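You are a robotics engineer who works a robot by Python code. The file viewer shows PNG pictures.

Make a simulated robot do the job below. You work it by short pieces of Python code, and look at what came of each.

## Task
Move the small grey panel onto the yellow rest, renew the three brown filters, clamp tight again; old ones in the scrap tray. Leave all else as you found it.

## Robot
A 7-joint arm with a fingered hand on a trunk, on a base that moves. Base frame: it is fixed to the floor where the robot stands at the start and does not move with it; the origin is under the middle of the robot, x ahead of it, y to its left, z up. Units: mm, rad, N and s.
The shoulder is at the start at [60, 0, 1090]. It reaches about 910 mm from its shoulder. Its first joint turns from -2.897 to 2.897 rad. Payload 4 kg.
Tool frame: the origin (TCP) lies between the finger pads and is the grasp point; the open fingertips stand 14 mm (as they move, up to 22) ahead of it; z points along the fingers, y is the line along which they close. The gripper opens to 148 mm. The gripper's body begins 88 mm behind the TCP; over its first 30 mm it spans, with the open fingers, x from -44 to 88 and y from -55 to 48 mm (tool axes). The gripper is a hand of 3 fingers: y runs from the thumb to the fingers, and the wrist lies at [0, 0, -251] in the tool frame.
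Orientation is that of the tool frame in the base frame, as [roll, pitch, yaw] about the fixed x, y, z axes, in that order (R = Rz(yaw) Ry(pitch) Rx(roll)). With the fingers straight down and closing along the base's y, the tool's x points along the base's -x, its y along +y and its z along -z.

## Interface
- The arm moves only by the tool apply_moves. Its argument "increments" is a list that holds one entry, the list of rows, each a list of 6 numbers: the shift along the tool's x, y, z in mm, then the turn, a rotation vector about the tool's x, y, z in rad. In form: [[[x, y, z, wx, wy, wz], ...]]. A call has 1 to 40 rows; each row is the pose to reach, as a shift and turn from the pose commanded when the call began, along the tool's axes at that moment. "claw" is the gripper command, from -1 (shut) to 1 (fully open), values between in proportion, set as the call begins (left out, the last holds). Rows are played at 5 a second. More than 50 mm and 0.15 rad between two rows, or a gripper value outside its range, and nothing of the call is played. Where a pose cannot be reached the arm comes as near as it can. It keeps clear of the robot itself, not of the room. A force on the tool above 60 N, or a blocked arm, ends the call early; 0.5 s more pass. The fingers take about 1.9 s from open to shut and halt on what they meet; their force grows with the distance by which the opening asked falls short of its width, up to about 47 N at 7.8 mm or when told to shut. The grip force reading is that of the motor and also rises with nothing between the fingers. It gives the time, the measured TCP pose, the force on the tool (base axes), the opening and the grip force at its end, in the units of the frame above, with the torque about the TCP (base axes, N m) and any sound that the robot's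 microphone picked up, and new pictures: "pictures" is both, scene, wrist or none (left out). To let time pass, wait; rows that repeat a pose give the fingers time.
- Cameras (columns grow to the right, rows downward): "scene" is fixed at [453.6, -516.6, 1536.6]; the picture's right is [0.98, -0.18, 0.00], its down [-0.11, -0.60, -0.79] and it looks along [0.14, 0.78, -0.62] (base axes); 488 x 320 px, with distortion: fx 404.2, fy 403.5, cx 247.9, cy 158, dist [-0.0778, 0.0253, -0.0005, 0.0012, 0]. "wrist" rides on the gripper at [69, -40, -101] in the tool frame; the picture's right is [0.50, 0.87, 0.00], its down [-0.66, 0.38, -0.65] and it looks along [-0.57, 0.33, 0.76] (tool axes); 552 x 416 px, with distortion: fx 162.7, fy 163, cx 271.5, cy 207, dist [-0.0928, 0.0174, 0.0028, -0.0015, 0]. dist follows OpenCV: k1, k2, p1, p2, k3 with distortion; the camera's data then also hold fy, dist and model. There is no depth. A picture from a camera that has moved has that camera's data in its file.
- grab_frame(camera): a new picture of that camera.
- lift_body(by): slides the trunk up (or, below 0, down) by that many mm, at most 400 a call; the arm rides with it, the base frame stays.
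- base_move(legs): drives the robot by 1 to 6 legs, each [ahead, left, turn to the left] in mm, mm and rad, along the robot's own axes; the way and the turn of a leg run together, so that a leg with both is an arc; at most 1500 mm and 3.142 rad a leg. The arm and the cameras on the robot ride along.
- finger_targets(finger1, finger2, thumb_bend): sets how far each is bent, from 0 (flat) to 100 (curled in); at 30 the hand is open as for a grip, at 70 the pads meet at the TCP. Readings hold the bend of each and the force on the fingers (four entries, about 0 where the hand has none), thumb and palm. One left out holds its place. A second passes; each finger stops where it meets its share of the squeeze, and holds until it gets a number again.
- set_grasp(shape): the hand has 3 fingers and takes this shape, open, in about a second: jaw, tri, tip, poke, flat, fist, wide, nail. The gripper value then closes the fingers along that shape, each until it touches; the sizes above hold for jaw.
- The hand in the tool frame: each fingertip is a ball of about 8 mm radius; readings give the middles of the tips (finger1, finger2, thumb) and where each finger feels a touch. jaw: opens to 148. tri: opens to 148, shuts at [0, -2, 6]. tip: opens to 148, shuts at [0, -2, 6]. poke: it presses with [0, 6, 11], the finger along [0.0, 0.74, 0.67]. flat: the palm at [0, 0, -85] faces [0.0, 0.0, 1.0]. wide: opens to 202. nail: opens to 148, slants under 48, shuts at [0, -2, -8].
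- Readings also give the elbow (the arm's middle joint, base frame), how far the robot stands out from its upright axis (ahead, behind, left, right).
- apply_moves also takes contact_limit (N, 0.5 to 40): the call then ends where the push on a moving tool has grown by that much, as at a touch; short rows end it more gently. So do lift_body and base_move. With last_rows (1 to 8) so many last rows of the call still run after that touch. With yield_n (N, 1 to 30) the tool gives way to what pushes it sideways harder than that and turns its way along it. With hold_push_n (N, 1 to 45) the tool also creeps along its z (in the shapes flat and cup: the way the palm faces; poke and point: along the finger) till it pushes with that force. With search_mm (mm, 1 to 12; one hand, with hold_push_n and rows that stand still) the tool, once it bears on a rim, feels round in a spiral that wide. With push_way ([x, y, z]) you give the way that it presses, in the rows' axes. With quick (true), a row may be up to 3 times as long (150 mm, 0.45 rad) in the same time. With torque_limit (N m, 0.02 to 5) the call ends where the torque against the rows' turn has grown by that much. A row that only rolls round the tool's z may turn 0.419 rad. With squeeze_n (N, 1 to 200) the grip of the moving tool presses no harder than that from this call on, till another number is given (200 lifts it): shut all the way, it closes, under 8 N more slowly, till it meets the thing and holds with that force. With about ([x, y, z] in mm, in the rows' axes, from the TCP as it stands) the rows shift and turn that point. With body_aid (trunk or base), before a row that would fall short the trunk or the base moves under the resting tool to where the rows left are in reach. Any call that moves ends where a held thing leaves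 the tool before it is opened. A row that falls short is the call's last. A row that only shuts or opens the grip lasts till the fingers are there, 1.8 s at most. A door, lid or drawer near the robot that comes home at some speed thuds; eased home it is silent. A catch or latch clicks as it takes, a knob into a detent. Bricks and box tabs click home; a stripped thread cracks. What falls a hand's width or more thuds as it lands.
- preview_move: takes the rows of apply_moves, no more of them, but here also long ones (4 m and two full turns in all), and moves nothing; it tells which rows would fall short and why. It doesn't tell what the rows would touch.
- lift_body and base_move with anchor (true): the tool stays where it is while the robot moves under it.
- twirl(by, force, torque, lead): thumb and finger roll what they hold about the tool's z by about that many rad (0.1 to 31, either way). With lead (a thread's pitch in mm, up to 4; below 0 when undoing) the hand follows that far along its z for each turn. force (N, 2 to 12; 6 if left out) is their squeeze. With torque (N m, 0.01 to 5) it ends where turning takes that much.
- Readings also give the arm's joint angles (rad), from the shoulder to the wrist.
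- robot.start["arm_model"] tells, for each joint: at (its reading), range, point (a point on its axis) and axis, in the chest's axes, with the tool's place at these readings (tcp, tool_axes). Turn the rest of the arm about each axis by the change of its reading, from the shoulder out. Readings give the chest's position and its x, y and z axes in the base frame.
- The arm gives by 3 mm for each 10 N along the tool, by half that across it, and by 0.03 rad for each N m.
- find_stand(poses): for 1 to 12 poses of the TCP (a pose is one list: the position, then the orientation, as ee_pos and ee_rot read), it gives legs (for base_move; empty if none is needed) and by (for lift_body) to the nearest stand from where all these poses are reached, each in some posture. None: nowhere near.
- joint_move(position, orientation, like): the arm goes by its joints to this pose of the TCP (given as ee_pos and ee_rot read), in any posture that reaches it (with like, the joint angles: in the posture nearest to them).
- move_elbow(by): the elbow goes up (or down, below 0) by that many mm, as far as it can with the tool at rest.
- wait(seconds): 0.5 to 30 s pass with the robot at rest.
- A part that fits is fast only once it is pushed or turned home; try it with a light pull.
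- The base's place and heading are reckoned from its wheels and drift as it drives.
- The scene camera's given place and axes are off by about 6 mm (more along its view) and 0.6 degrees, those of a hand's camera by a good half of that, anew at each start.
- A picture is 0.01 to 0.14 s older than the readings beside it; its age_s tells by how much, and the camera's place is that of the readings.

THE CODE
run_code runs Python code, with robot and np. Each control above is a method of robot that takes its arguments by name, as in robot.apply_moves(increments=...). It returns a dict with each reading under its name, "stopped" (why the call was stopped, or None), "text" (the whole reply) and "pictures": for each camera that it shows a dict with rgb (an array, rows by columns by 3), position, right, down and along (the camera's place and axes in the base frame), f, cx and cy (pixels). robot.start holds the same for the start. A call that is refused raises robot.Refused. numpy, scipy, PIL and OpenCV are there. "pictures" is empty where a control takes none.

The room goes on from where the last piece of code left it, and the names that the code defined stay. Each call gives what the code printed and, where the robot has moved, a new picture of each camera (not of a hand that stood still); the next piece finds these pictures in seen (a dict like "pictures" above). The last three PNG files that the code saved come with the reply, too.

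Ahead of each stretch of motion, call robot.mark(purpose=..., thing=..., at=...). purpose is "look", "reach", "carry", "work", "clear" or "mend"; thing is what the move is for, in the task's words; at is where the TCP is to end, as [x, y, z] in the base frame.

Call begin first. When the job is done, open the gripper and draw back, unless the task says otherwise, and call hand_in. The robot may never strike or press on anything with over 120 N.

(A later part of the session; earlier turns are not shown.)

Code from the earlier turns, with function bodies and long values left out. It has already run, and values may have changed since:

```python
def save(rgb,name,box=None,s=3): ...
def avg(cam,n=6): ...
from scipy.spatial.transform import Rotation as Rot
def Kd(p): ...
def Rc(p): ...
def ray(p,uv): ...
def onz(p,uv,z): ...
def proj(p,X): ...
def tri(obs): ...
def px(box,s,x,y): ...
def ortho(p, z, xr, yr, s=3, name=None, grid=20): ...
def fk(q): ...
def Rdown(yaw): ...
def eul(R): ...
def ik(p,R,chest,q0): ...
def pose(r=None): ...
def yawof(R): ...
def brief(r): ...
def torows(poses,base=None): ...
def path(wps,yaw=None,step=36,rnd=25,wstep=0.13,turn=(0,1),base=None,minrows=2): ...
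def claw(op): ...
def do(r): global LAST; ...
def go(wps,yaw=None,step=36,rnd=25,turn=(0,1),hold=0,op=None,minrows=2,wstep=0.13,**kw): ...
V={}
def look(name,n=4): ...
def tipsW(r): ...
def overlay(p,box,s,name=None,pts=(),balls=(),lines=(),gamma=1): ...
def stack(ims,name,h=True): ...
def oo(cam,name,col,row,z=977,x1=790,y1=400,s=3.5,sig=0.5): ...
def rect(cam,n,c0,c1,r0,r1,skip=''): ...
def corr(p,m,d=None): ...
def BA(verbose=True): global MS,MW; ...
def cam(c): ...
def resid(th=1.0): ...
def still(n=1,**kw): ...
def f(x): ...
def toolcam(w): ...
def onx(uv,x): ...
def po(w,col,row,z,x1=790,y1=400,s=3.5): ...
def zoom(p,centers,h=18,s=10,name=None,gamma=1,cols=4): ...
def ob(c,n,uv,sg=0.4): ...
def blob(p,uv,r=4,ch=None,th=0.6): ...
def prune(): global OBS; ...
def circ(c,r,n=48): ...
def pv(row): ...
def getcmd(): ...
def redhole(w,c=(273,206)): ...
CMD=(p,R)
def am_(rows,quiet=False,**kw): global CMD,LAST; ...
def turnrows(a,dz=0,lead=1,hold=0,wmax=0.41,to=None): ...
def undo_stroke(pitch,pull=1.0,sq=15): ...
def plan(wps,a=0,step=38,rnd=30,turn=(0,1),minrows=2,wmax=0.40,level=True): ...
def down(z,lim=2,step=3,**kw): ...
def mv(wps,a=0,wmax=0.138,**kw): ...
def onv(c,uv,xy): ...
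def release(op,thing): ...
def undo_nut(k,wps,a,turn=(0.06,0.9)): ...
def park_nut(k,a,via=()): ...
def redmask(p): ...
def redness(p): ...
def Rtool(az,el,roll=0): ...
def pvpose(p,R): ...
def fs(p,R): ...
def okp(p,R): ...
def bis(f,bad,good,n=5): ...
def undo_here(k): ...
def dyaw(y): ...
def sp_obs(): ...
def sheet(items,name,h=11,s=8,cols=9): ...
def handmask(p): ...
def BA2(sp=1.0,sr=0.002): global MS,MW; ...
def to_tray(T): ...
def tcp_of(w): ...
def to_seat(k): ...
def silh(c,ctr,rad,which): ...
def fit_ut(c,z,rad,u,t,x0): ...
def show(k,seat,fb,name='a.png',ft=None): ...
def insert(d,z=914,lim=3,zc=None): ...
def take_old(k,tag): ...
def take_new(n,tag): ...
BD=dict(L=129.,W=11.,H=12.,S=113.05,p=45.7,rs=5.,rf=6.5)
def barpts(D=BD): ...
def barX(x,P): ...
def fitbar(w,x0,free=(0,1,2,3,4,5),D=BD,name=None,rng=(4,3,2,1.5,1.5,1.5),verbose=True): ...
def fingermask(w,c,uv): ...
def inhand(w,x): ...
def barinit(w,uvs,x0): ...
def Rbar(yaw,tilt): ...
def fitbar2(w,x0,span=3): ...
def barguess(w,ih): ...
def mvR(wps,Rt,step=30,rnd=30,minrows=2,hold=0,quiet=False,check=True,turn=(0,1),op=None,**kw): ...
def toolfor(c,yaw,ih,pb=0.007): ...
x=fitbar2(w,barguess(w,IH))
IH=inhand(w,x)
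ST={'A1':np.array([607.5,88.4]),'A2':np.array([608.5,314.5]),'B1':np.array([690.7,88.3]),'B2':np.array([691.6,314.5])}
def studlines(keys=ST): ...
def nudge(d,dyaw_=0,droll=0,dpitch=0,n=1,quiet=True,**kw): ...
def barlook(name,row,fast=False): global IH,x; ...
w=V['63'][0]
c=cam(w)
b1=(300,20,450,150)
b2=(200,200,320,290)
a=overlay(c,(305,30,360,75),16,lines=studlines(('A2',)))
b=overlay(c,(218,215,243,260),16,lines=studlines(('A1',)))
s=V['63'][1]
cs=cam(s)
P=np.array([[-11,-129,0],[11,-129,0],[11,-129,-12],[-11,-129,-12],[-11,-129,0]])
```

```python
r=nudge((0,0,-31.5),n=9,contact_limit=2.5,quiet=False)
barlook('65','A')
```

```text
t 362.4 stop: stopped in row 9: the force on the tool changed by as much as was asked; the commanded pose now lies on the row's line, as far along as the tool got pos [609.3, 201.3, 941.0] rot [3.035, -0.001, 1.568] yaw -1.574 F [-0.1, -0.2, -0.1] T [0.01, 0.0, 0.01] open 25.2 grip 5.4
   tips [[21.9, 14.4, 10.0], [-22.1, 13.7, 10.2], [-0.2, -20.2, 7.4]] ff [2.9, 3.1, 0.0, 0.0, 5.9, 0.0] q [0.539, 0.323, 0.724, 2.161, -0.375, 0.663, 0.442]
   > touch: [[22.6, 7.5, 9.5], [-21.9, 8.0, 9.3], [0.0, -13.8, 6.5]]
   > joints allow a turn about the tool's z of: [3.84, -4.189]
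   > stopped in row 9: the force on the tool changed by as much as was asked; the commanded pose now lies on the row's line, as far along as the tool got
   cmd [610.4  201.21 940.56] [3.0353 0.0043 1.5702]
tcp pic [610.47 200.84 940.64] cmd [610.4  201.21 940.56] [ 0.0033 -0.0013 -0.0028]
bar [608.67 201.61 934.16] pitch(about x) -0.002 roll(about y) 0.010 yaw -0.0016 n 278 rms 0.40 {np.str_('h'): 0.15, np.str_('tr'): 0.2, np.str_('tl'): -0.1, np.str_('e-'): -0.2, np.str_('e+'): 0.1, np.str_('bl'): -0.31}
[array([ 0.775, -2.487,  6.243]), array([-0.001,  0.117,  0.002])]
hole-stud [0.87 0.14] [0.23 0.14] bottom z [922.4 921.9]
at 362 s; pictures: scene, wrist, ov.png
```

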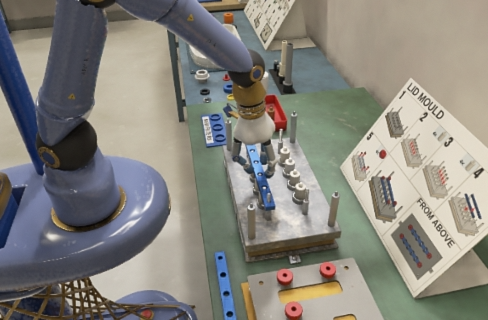

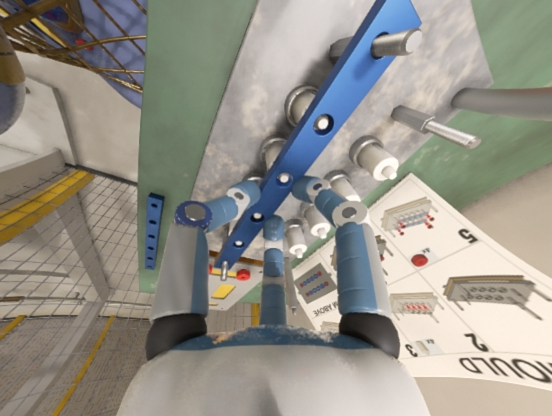

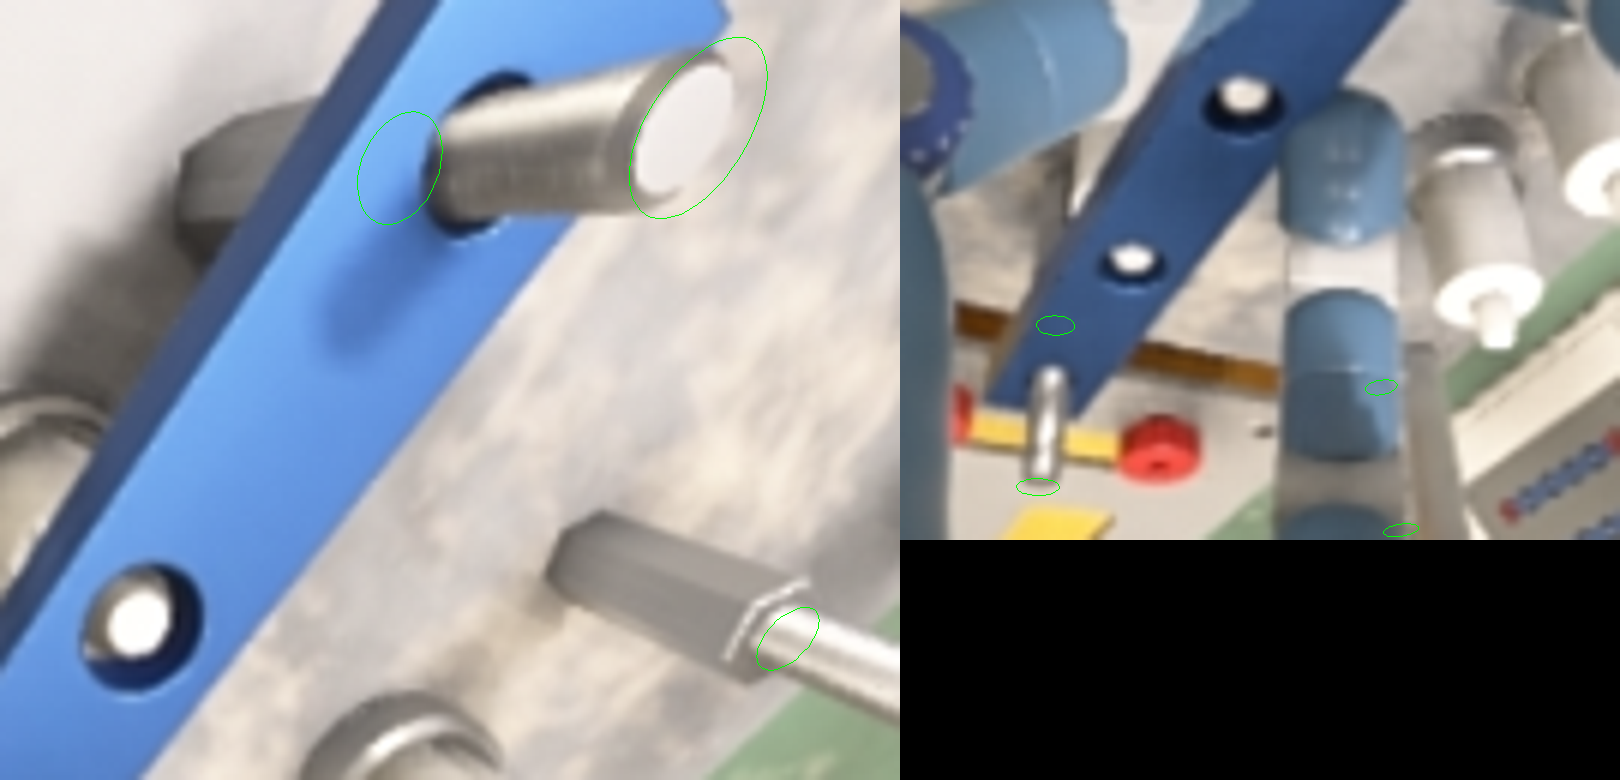

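```python
robot.mark(purpose='clear',thing='clamp bar',at=[606.,195.,985.])
r=am_([[0]*6],True,claw=claw(48))
robot.mark(purpose='reach',thing='clamp bar',at=[497.,-75.,837.5])
r=mvR([(610,201,992),(505,110,995),(497,-75,975),(497,-75,858)],Rbar(0,-0.04),step=42,rnd=50,turn=(0.1,0.8))
w,s=look('66');p,R=tcp_of(w);print(p)
x=fitbar2(w,(491.8,-75,833.6,-0.007,0,0),3);IH=inhand(w,x);print([a.round(3) for a in IH])
ims=[];fitbar(w,x,name=ims,rng=(1.5,));ims[0].save('fit.png')
```

```text
t 363.9 None pos [609.2, 201.3, 940.9] cmd [610.4 201.2 940.6] yaw -1.57 F [-0.1, -0.2, -0.1] Tz -0.02 op 47.1 g 0.1 q7 0.442 ['mean force: [-0.19, -0.02, -0.14]']
t 366.9 stop: None pos [497.7, -75.4, 857.6] rot [3.097, -0.006, 1.573] yaw -1.569 F [-0.3, -1.1, 0.4] T [0.0, 0.0, 0.0] open 46.6 grip 0.1
   tips [[27.8, 16.8, 5.7], [-28.5, 16.1, 6.0], [-0.5, -32.9, 5.7]] ff [0.0, 0.1, 0.0, 0.1, 0.0, 0.1] q [1.019, 0.456, 0.316, 2.229, -0.239, 0.457, -0.525]
   > joints allow a turn about the tool's z of: [4.712, -3.316]
   cmd [497. -75. 858.] [3.1016 0.     1.5708]
[496.6721264  -74.58015912 858.572673  ]
bar [491.61 -74.47 832.38] pitch(about x) -0.006 roll(about y) -0.003 yaw -0.0038 n 326 rms 0.30 {np.str_('h'): 0.1, np.str_('tr'): 0.2, np.str_('tl'): -0.2, np.str_('e-'): -0.04, np.str_('e+'): -0.0, np.str_('bl'): -0.2}
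[array([ 0.012, -6.203, 25.946]), array([-0.011,  0.041, -0.006])]
bar [491.61 -74.47 832.38] pitch(about x) -0.006 roll(about y) -0.003 yaw -0.0038 n 326 rms 0.30 {np.str_('h'): 0.1, np.str_('tr'): 0.2, np.str_('tl'): -0.2, np.str_('e-'): -0.04, np.str_('e+'): 0.0, np.str_('bl'): -0.2}
at 367 s; pictures: scene, wrist, fit.png
```

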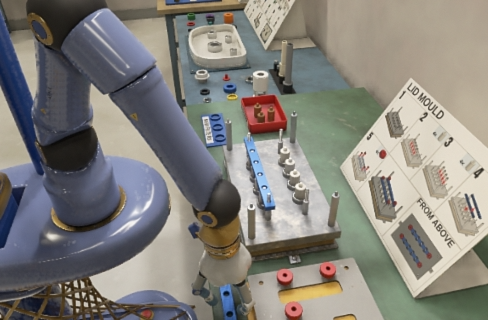

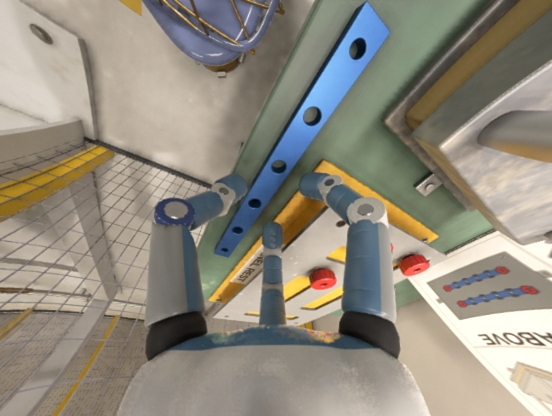

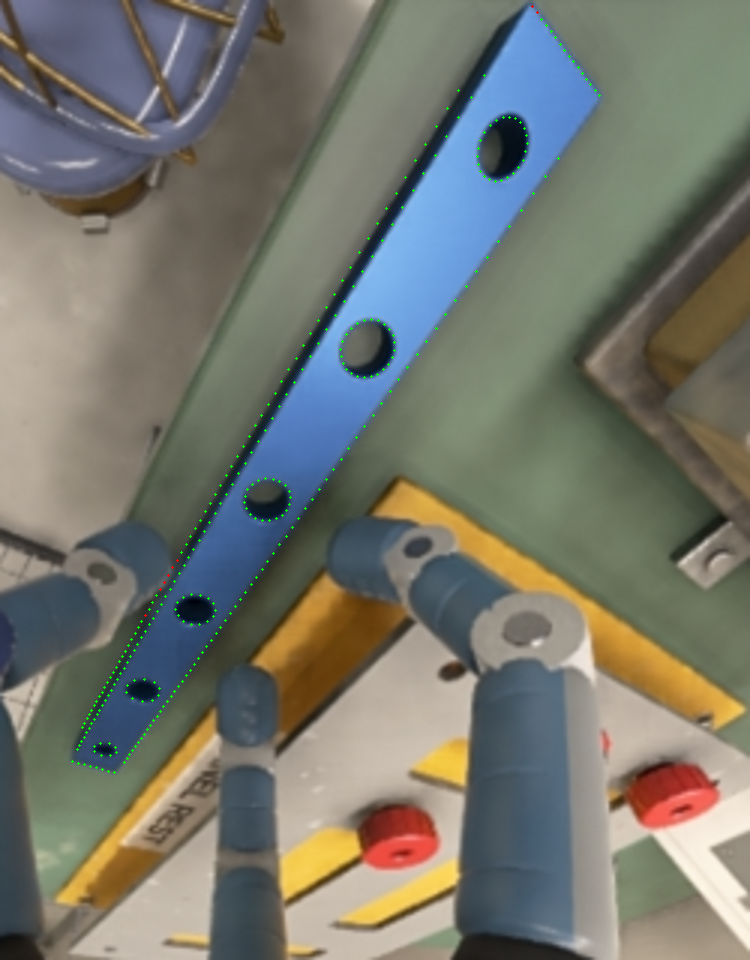

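```python
for k in ('48','49','51'): fitbar2(V[k][0],(489.4,206.5,833.5,-0.007,0,-0.034 if k!='51' else -0.07),1)
Rt=Rbar(-0.004,-0.04)
r=mvR([(496.6,-75.2,836.9)],Rt,step=9,check=False,quiet=True)
w,s=look('67');p,R=tcp_of(w);print(p)
x=fitbar2(w,x,1);IH=inhand(w,x);print([a.round(3) for a in IH]);print('tips world',(np.array(r['fingertips'])@R.T+p).round(1))
```

```text
bar [489.18 207.26 834.32] pitch(about x) -0.009 roll(about y) -0.009 yaw -0.0386 n 299 rms 0.33 {np.str_('h'): 0.1, np.str_('tr'): 0.25, np.str_('tl'): -0.3, np.str_('e-'): -0.88, np.str_('e+'): -0.0, np.str_('bl'): -0.2}
bar [489.22 207.48 833.92] pitch(about x) -0.006 roll(about y) 0.002 yaw -0.0353 n 317 rms 0.35 {np.str_('h'): 0.1, np.str_('tr'): 0.3, np.str_('tl'): -0.2, np.str_('e-'): -0.05, np.str_('e+'): -0.09, np.str_('bl'): -0.2}
bar [489.31 207.1  834.04] pitch(about x) -0.007 roll(about y) -0.007 yaw -0.0716 n 293 rms 0.34 {np.str_('h'): 0.1, np.str_('tr'): 0.2, np.str_('tl'): -0.3, np.str_('e-'): -0.1, np.str_('e+'): -0.01, np.str_('bl'): -0.2}
t 368.1 None pos [497.2, -75.4, 837.2] cmd [496.6 -75.2 836.9] yaw -1.58 F [0.1, 0.1, 1.0] Tz 0.01 op 46.6 g 0.0 q7 -0.494 []
[497.37887044 -75.48778707 837.60184276]
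bar [492.47 -74.55 833.5 ] pitch(about x) -0.004 roll(about y) 0.004 yaw -0.0044 n 316 rms 0.34 {np.str_('h'): 0.1, np.str_('tr'): 0.3, np.str_('tl'): -0.1, np.str_('e-'): -0.0, np.str_('e+'): -0.18, np.str_('bl'): -0.2}
[array([ 0.895, -5.086,  3.897]), array([-0.008,  0.046,  0.002])]
tips world [[ 514.6  -47.8  832.7]
 [ 513.5 -104.1  832.2]
 [ 466.5  -73.8  830.1]]
at 368 s; pictures: scene, wrist
```

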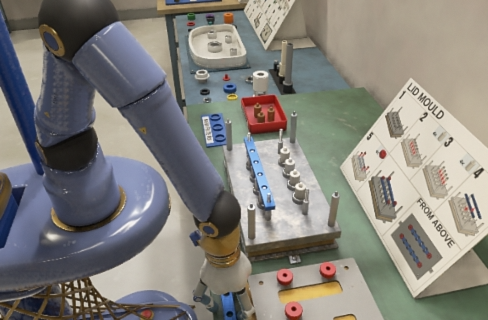

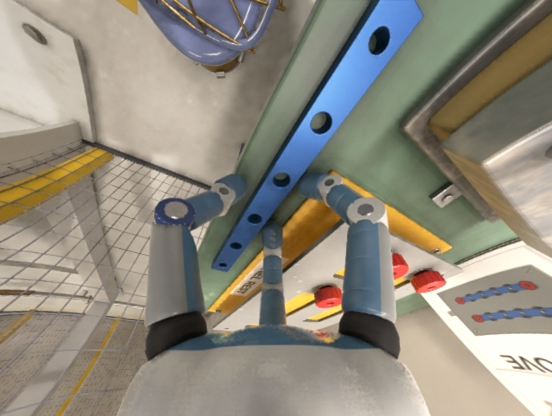

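```python
r=do(robot.finger_targets(finger1=68,finger2=68,thumb_bend=65))
w,s=look('68');p,R=tcp_of(w);print(p,r['bend'])
x=fitbar2(w,x,3);IH=inhand(w,x);print([a.round(3) for a in IH]);print('tips world',(np.array(r['fingertips'])@R.T+p).round(1))
```

```text
t 369.4 stop: None pos [497.6, -76.5, 836.4] rot [3.099, 0.0, 1.564] yaw -1.578 F [0.5, -0.1, 4.9] T [-0.1, 0.04, 0.01] open 28.8 grip 3.1
   tips [[19.6, 10.9, 8.6], [-21.4, 11.8, 9.3], [-0.2, -27.1, 8.3]] ff [0.3, 3.3, 0.0, 0.0, 1.6, 0.0] q [0.983, 0.511, 0.274, 2.229, -0.269, 0.4, -0.49]
   > mean force: [-0.74, -0.35, 3.83]
   > touch: [[19.5, 4.1, 8.5], [-23.5, 7.3, 18.3], [-0.3, -31.3, 16.7]]
[497.39736184 -76.05799978 838.62578531] [62.0, 60.0, 61.0]
bar [488.84 -74.99 833.81] pitch(about x) -0.001 roll(about y) 0.091 yaw 0.0042 n 276 rms 0.47 {np.str_('h'): 0.05, np.str_('tr'): -0.15, np.str_('tl'): -0.01, np.str_('e-'): -0.03, np.str_('e+'): 0.0, np.str_('bl'): 0.02}
[array([ 1.033, -8.766,  4.438]), array([0.   , 0.135, 0.009])]
tips world [[508.8 -56.5 830.5]
 [509.5 -97.5 829.9]
 [470.7 -76.1 829.2]]
at 370 s; pictures: scene, wrist
```

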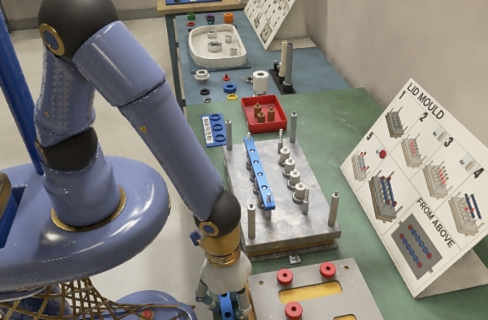

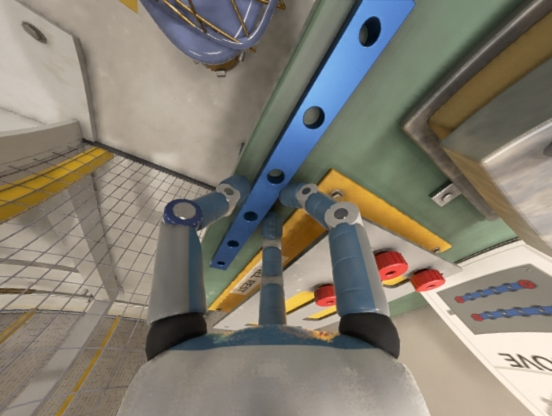

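```python
r=nudge((0,0,2.2),quiet=False)
r=do(robot.finger_targets(finger1=68,finger2=68,thumb_bend=65))
if min(r['finger forces'][0],r['finger forces'][1])<2.3: r=do(robot.wait(seconds=0.5))
w,s=look('69');p,R=tcp_of(w);print(p,r['bend'])
x=fitbar2(w,x,4);IH=inhand(w,x);print([a.round(3) for a in IH]);print('tips world',(np.array(r['fingertips'])@R.T+p).round(1))
```

```text
t 370.5 stop: None pos [495.7, -75.3, 838.7] rot [3.1, -0.004, 1.566] yaw -1.576 F [0.4, -0.2, 0.2] T [0.01, -0.03, 0.0] open 21.6 grip 1.2
   tips [[10.1, 6.4, 6.7], [-17.4, 10.1, 8.8], [0.2, -29.3, 7.3]] ff [1.8, 0.0, 0.1, 0.0, 1.1, 0.0] q [0.99, 0.508, 0.279, 2.231, -0.265, 0.403, -0.497]
   > touch: [[8.4, 0.3, 7.8], -, [0.9, -22.4, 8.4]]
   > joints allow a turn about the tool's z of: [4.712, -3.316]
   cmd [496.6 -75.2 839.1] [3.1016 0.     1.5668]
t 371.8 stop: None pos [495.8, -75.3, 838.4] rot [3.1, -0.004, 1.566] yaw -1.576 F [0.1, 0.3, 0.7] T [0.01, 0.03, 0.01] open 19.9 grip 8.4
   tips [[12.0, 9.3, 7.7], [-12.3, 10.5, 7.0], [0.2, -23.6, 8.0]] ff [3.2, 4.9, 0.1, 0.0, 8.3, 0.0] q [0.99, 0.51, 0.278, 2.231, -0.265, 0.401, -0.497]
   > mean force: [-0.14, -0.09, -0.8]
   > touch: [[12.2, 3.3, 6.7], [-12.3, 3.8, 7.1], [-0.4, -19.4, 7.7]]
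[496.32069936 -74.95018605 840.18254726] [66.0, 66.0, 63.0]
bar [489.06 -74.36 833.64] pitch(about x) -0.013 roll(about y) 0.005 yaw 0.0537 n 199 rms 0.53 {np.str_('h'): 0.13, np.str_('tr'): 0.11, np.str_('tl'): 0.01, np.str_('e-'): 0.3, np.str_('bl'): -0.19}
[array([ 0.538, -7.536,  6.23 ]), array([-0.015,  0.048,  0.058])]
tips world [[506.  -63.  832.9]
 [507.1 -87.3 833.6]
 [473.1 -74.6 831.2]]
at 372 s; pictures: scene, wrist
```

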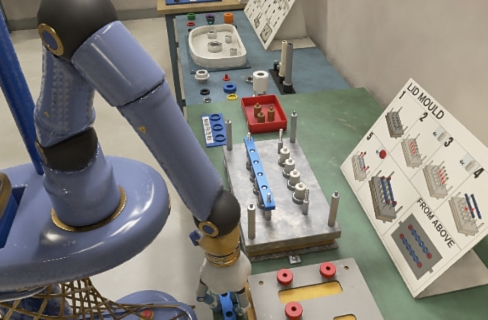

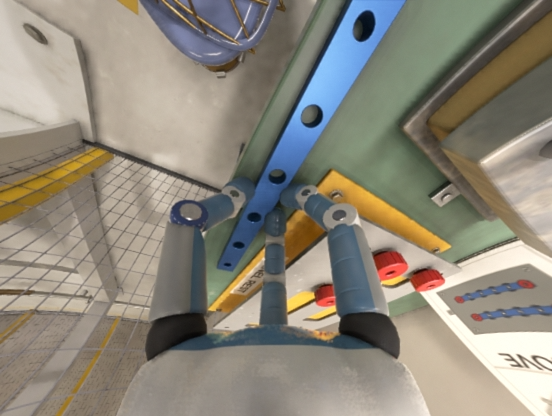

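```python
robot.mark(purpose='mend',thing='clamp bar',at=[496.6,-75.2,838.1])
r=do(robot.finger_targets(finger1=58,finger2=58,thumb_bend=65))
r=nudge((0,0,-1.0),quiet=False)
w,s=look('70');p,R=tcp_of(w);print(p,r['bend'])
x=fitbar2(w,(x[0]+2,x[1],x[2],-0.006,0,0.02),4);IH=inhand(w,x);print([a.round(3) for a in IH]);print('tips world',(np.array(r['fingertips'])@R.T+p).round(1))
```

```text
t 372.7 stop: None pos [495.3, -76.4, 837.6] rot [3.099, -0.003, 1.566] yaw -1.576 F [-0.3, -0.5, -2.4] T [-0.02, 0.01, 0.01] open 23.9 grip 6.6
   tips [[21.2, 15.0, 8.8], [-18.7, 18.5, 7.3], [0.6, -16.8, 5.2]] ff [3.1, 3.3, 0.0, 0.0, 6.3, 0.0] q [0.988, 0.51, 0.278, 2.231, -0.265, 0.401, -0.497]
   > mean force: [0.0, 0.0, -0.85]
   > touch: [[21.4, 8.5, 7.1], [-18.9, 12.4, 7.3], [0.1, -12.8, 6.2]]
t 373.1 stop: None pos [495.2, -76.5, 837.4] rot [3.099, -0.003, 1.566] yaw -1.576 F [0.1, -0.1, 0.2] T [0.05, 0.0, 0.02] open 24.5 grip 6.7
   tips [[22.1, 16.5, 8.7], [-18.7, 18.4, 7.0], [0.7, -17.7, 5.3]] ff [3.6, 3.2, 0.0, 0.0, 6.5, 0.0] q [0.988, 0.511, 0.278, 2.231, -0.265, 0.4, -0.497]
   > touch: [[21.9, 9.2, 9.4], [-19.9, 12.3, 6.1], [0.6, -11.0, 6.5]]
   > joints allow a turn about the tool's z of: [4.712, -3.316]
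   cmd [496.6 -75.2 838.1] [3.1016 0.     1.5668]
[496.73007708 -76.30804227 837.05193294] [59.0, 60.0, 64.0]
bar [497.   -75.71 832.93] pitch(about x) -0.007 roll(about y) 0.110 yaw 0.0393 n 289 rms 0.33 {np.str_('h'): 0.19, np.str_('tr'): 0.21, np.str_('tl'): -0.04, np.str_('e-'): 0.05, np.str_('e+'): 0.02, np.str_('bl'): -0.41}
[array([0.587, 0.094, 4.131]), array([-0.008,  0.153,  0.045])]
tips world [[513.7 -54.3 829.1]
 [515.3 -95.1 830.8]
 [479.3 -75.5 831. ]]
at 373 s; pictures: scene, wrist
```

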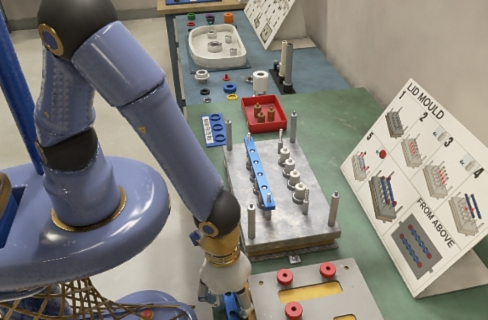

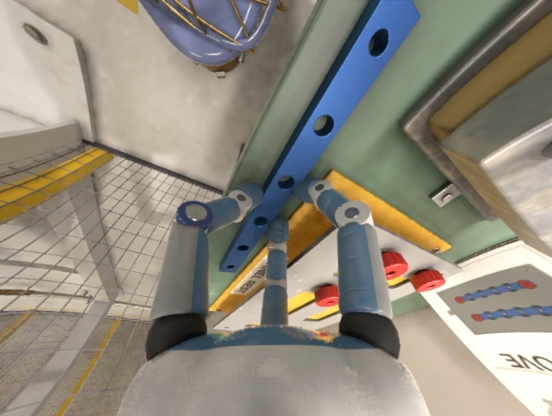

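```python
robot.mark(purpose='carry',thing='clamp bar',at=[692.,201.,939.])
r=am_(torows([((496.6,-75.2,z),CMD[1]) for z in (840,844,851,859,865)],CMD))
w,s=look('71');p,R=tcp_of(w);print(p,r['bend'])
x=fitbar2(w,barguess(w,IH),2);IH=inhand(w,x);print([a.round(3) for a in IH])
```

```text
t 374.5 stop: None pos [495.3, -75.6, 865.1] rot [3.099, -0.003, 1.566] yaw -1.576 F [0.1, 0.0, -2.7] T [0.01, -0.02, 0.0] open 24.3 grip 6.5
   tips [[22.1, 16.5, 8.7], [-18.7, 18.4, 7.0], [0.7, -17.7, 5.3]] ff [3.2, 3.2, 0.0, 0.0, 6.3, 0.1] q [1.025, 0.438, 0.318, 2.231, -0.225, 0.473, -0.531]
   > touch: [[21.1, 9.6, 8.1], [-19.3, 12.0, 6.5], [0.2, -11.0, 5.3]]
   > joints allow a turn about the tool's z of: [4.712, -3.316]
   cmd [496.6 -75.2 865. ] [3.1016 0.     1.5668]
[495.52911823 -75.18168629 865.13320712] [59.0, 60.0, 65.0]
bar [495.78 -74.58 860.98] pitch(about x) -0.009 roll(about y) 0.117 yaw 0.0385 n 279 rms 0.34 {np.str_('h'): 0.2, np.str_('tr'): 0.18, np.str_('tl'): -0.11, np.str_('e-'): -0.0, np.str_('e+'): -0.06, np.str_('bl'): -0.39}
[array([0.593, 0.07 , 4.157]), array([-0.011,  0.16 ,  0.044])]
at 374 s; pictures: scene, wrist
```

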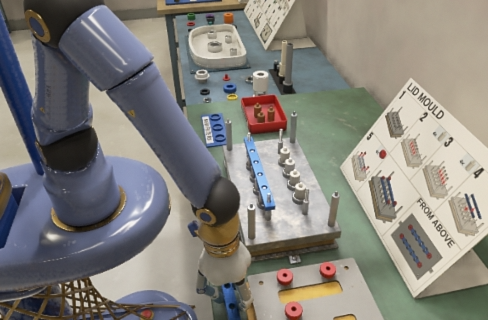

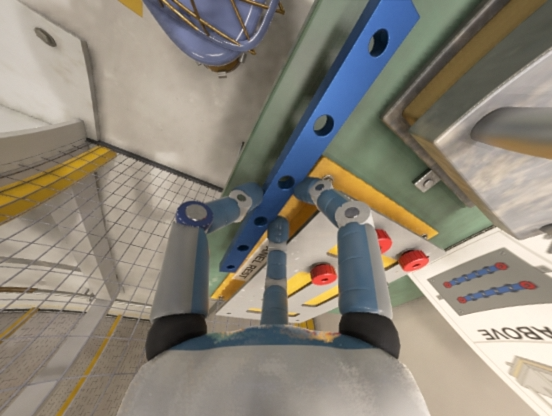

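```python
pt,Rt=toolfor((691.15,201.4,974.),-0.004,IH);print(pt,eul(Rt))
r=mvR([(497,-70,1014),(pt[0],pt[1],1014),pt],Rt,step=28,rnd=40,hold=1)
barlook('72','B')
```

```text
[690.39134931 200.81181242 978.08810953] [ 2.98175977 -0.00727045  1.52378148]
t 379.0 stop: None pos [689.3, 200.5, 977.8] rot [2.984, -0.01, 1.527] yaw -1.615 F [0.9, 0.2, -1.4] T [-0.02, -0.01, 0.01] open 24.9 grip 6.8
   tips [[22.1, 16.5, 8.7], [-20.5, 17.8, 7.7], [0.7, -17.7, 5.3]] ff [3.2, 3.2, 0.0, 0.0, 6.5, 0.1] q [0.424, 0.412, 0.623, 1.876, -0.363, 0.796, 0.426]
   > touch: [[22.6, 10.3, 7.9], [-19.3, 11.5, 6.6], [0.5, -10.5, 6.5]]
   > joints allow a turn about the tool's z of: [3.665, -4.014]
   cmd [690.39 200.81 978.09] [ 2.9818 -0.0073  1.5238]
tcp pic [690.4  200.72 978.01] cmd [690.39 200.81 978.09] [0.0014 0.0008 0.0026]
bar [691.42 201.08 973.43] pitch(about x) -0.007 roll(about y) -0.011 yaw -0.0050 n 289 rms 0.37 {np.str_('h'): 0.2, np.str_('tr'): 0.2, np.str_('tl'): -0.1, np.str_('e-'): 0.05, np.str_('e+'): -0.15, np.str_('bl'): -0.4}
[array([0.372, 0.265, 4.687]), array([-0.012,  0.148,  0.041])]
hole-stud [ 0.29 -0.35] [ 0.52 -0.45] bottom z [962.2 960.6]
at 379 s; pictures: scene, wrist, ov.png
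```

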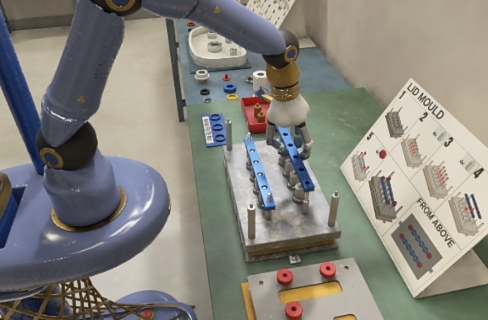

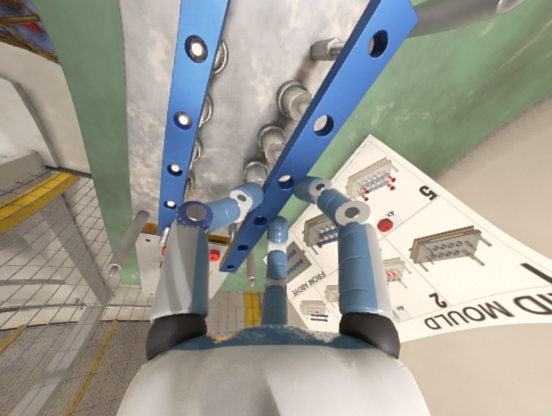

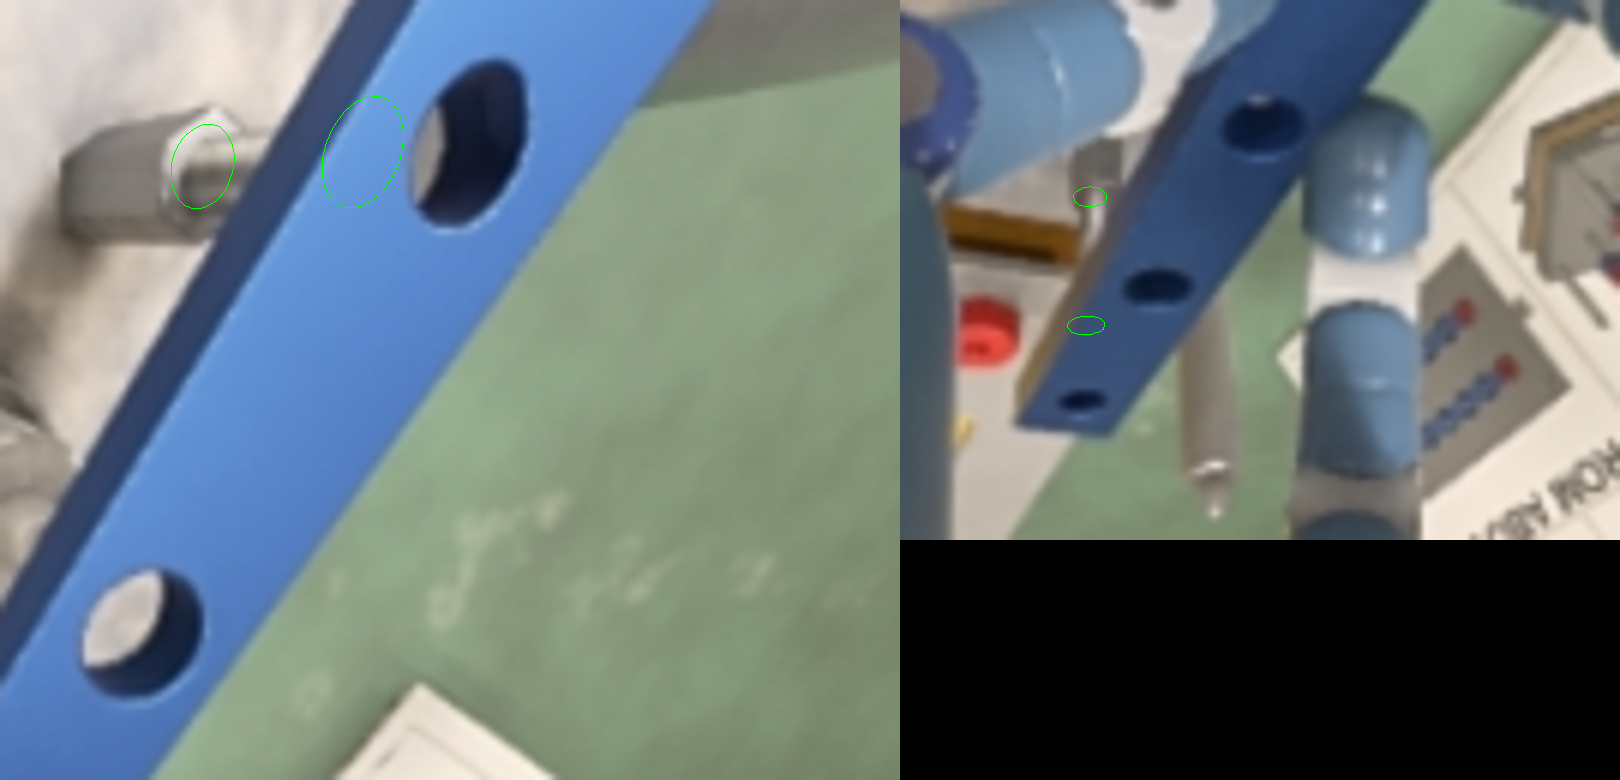

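```python
w=V['72'][0];c=cam(w)
a=overlay(c,(305,25,360,70),16,lines=studlines(('B2',)))
b=overlay(c,(219,215,244,260),16,lines=studlines(('B1',)))
stack([a,b],'ov.png')
s=V['72'][1];cs=cam(s)
P=np.array([[-11,-129,0],[11,-129,0],[11,-129,-12],[-11,-129,-12],[-11,-129,0]])
overlay(cs,(280,168,330,218),18,'s.png',lines=studlines(('A1','B1'))+[barX(x,P),barX(x,circ((0,-113,0),5))])
for d in [(1,0),(0,1)]: print(d,(proj(c,(*(ST['B2']+d),922))-proj(c,(*ST['B2'],922)))*16,(proj(c,(*(ST['B1']+d),922))-proj(c,(*ST['B1'],922)))*16)
```

```text
(1, 0) [[15.93245334 14.04360666]] [[10.63711167  1.92393619]]
(0, 1) [[ 13.71951194 -24.43672175]] [[ 3.35043415 -6.40357375]]
at 379 s; pictures: ov.png, s.png
```

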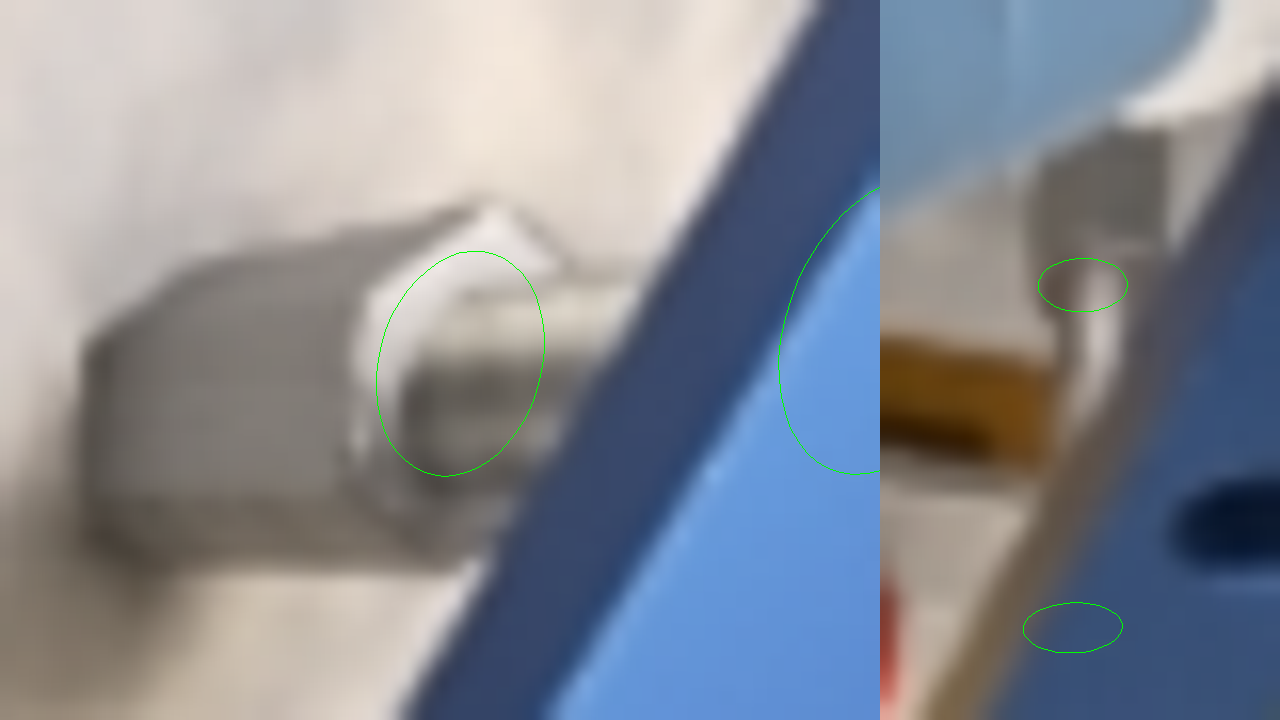

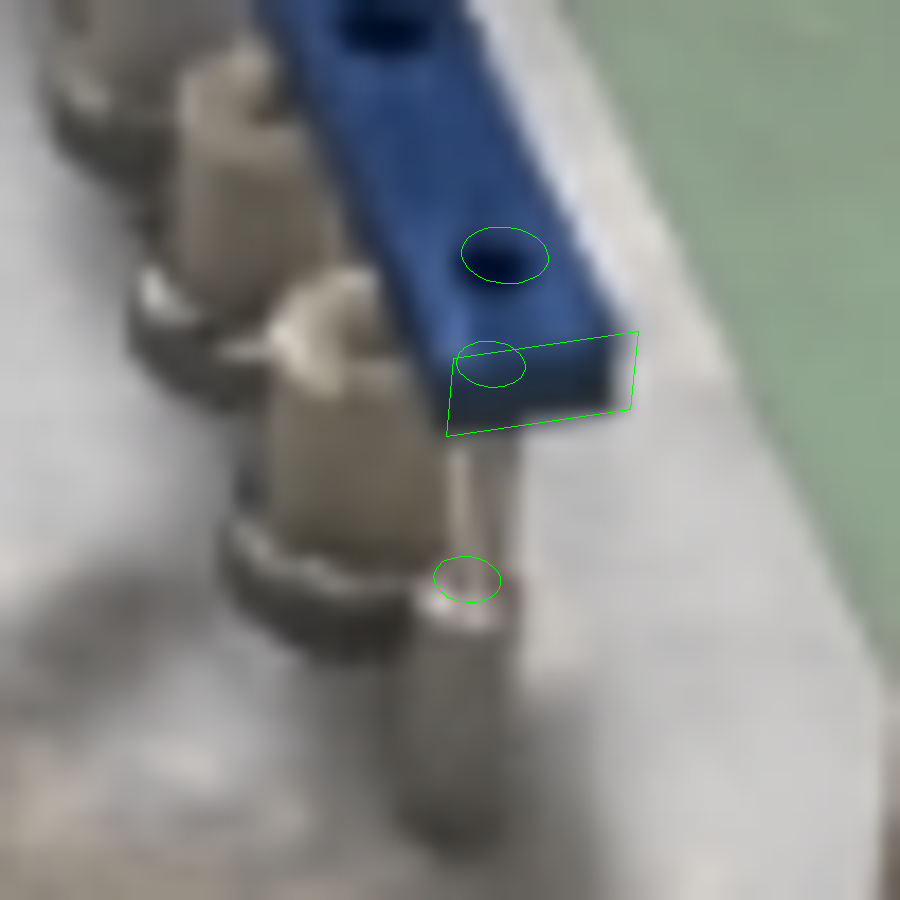

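```python
r=nudge((1.0,0.1,-3),0.0,0.008)
barlook('73','B')
w=V['73'][0];c=cam(w)
a=overlay(c,(305,25,360,70),16,lines=studlines(('B2',)))
b=overlay(c,(219,215,244,260),16,lines=studlines(('B1',)))
stack([a,b],'ov.png')
s=V['73'][1];cs=cam(s)
overlay(cs,(280,168,330,218),18,'s.png',lines=studlines(('A1','B1'))+[barX(x,P),barX(x,circ((0,-113,0),5))])
```

```text
t 379.5 None pos [692.9, 201.1, 974.8] cmd [691.4 200.9 975.1] yaw -1.61 F [-1.1, 1.1, -1.6] Tz 0.0 op 24.9 g 6.7 q7 0.428 []
tcp pic [691.48 200.4  975.92] cmd [691.39 200.91 975.09] [ 0.0024 -0.0067  0.0043]
bar [692.51 200.75 971.32] pitch(about x) -0.006 roll(about y) -0.011 yaw -0.0032 n 288 rms 0.37 {np.str_('h'): 0.2, np.str_('tr'): 0.2, np.str_('tl'): -0.1, np.str_('e-'): 0.05, np.str_('e+'): -0.08, np.str_('bl'): -0.4}
[array([0.351, 0.281, 4.705]), array([-0.012,  0.148,  0.041])]
hole-stud [ 1.58 -0.67] [ 1.4  -0.78] bottom z [960.  958.7]
at 379 s; pictures: scene, wrist, ov.png, s.png
```

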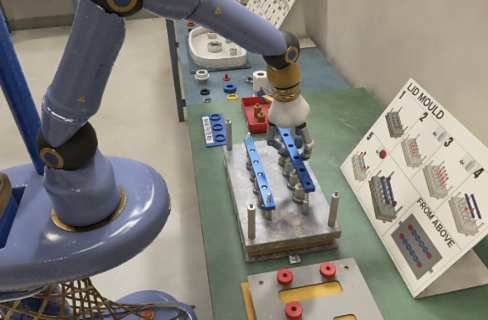

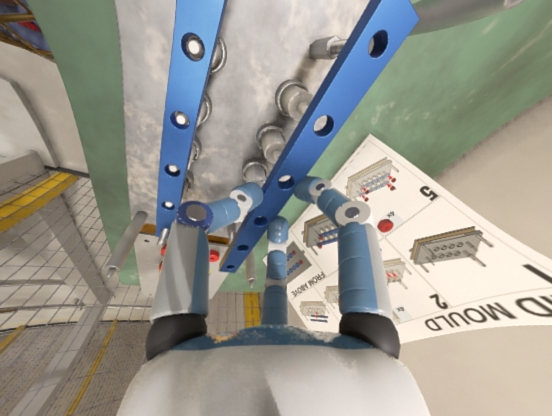

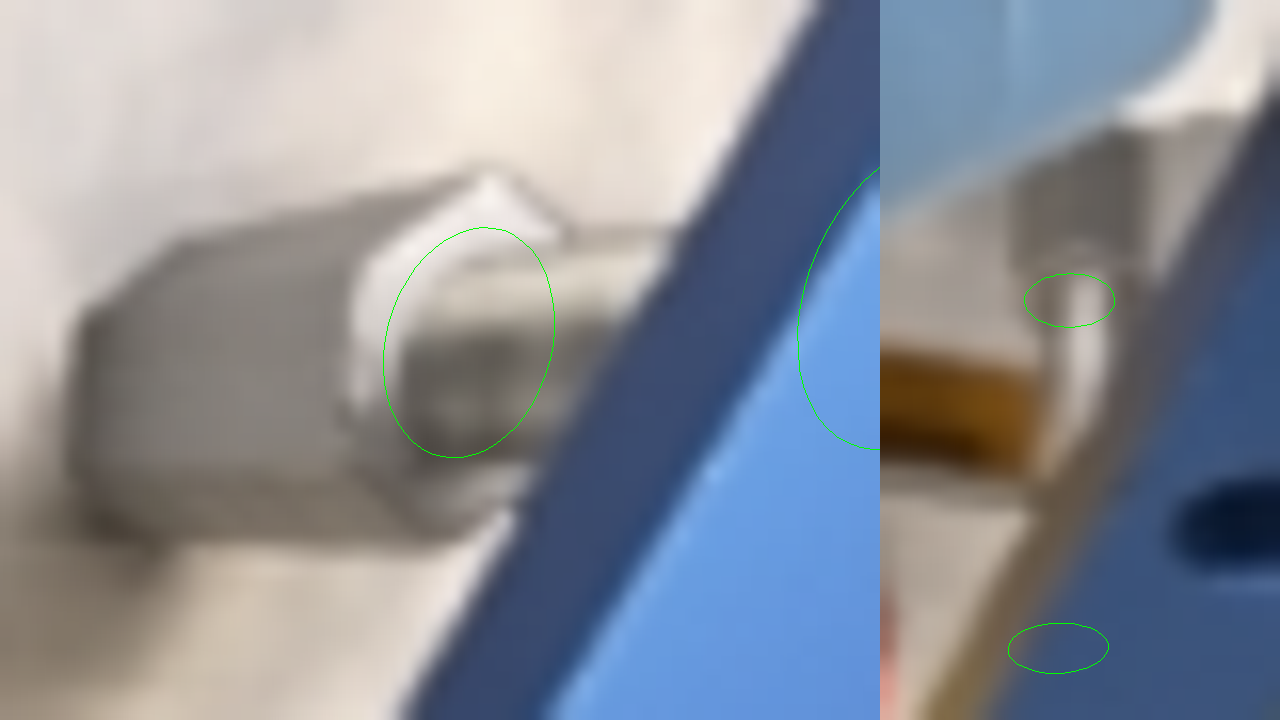

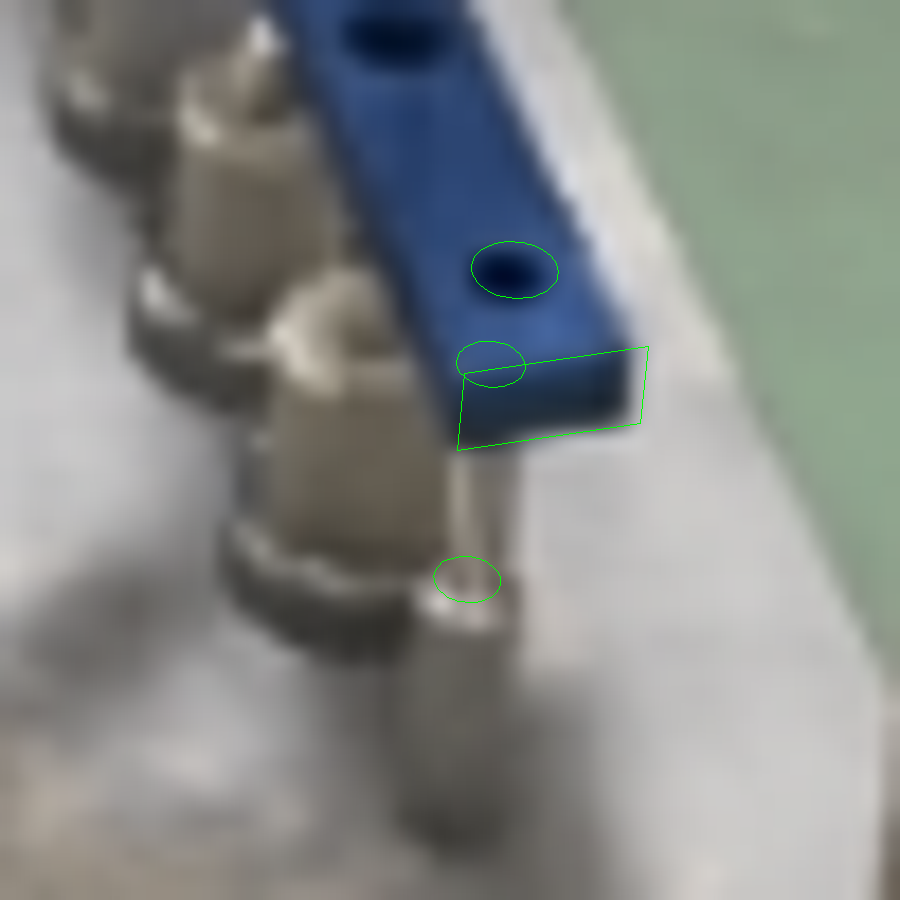

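```python
r=am_(torows([(CMD[0]+np.array([-0.2,0.45,dz]),CMD[1]) for dz in (-1.5,-3.5,-5.5,-7.5)],CMD),True,contact_limit=2)
I0=IH;barlook('74','B')
if r['stopped'] is None and np.abs(IH[1]-I0[1]).max()<0.012 and np.abs(IH[0]-I0[0]).max()<0.8:
    r=nudge((0,0,-30.5),n=9,contact_limit=2.5,quiet=False)
    barlook('75','B')
```

```text
t 380.8 None pos [691.8, 200.3, 967.7] cmd [691.2 201.4 967.6] yaw -1.62 F [0.2, -0.4, -1.0] Tz 0.02 op 24.9 g 7.0 q7 0.438 []
tcp pic [690.94 201.66 968.52] cmd [691.19 201.36 967.59] [ 0.0024 -0.0068  0.0038]
bar [691.98 202.03 963.92] pitch(about x) -0.006 roll(about y) -0.011 yaw -0.0039 n 288 rms 0.37 {np.str_('h'): 0.2, np.str_('tr'): 0.2, np.str_('tl'): -0.1, np.str_('e-'): 0.01, np.str_('e+'): -0.1, np.str_('bl'): -0.5}
[array([0.363, 0.276, 4.708]), array([-0.012,  0.148,  0.041])]
hole-stud [0.96 0.61] [0.95 0.5 ] bottom z [952.6 951.2]
t 383.4 stop: stopped in row 9: the force on the tool changed by as much as was asked; the commanded pose now lies on the row's line, as far along as the tool got pos [691.8, 199.3, 938.6] rot [2.983, -0.01, 1.527] yaw -1.615 F [0.5, -0.6, -0.8] T [-0.03, 0.04, -0.03] open 24.7 grip 7.1
   tips [[22.8, 16.1, 9.6], [-20.5, 17.8, 7.7], [0.7, -17.7, 5.3]] ff [3.5, 3.5, 0.0, 0.1, 7.1, 0.0] q [0.379, 0.476, 0.571, 1.911, -0.422, 0.702, 0.475]
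   > touch: [[21.9, 9.7, 7.1], [-20.0, 11.9, 6.5], [0.4, -10.5, 7.0]]
   > joints allow a turn about the tool's z of: [3.665, -4.014]
   > stopped in row 9: the force on the tool changed by as much as was asked; the commanded pose now lies on the row's line, as far along as the tool got
   cmd [691.08 201.33 938.76] [ 2.9876 -0.0084  1.5232]
tcp pic [691.58 201.86 939.14] cmd [691.08 201.33 938.76] [ 0.0012 -0.0032  0.0036]
bar [692.72 202.17 934.58] pitch(about x) -0.003 roll(about y) 0.004 yaw -0.0051 n 275 rms 0.38 {np.str_('h'): 0.22, np.str_('tr'): 0.2, np.str_('tl'): -0.0, np.str_('e-'): -0.11, np.str_('e+'): 0.06, np.str_('bl'): -0.41}
[array([0.324, 0.397, 4.684]), array([-0.01 ,  0.162,  0.04 ])]
hole-stud [1.39 0.79] [1.64 0.69] bottom z [922.9 922.3]
at 383 s; pictures: scene, wrist, ov.png
```

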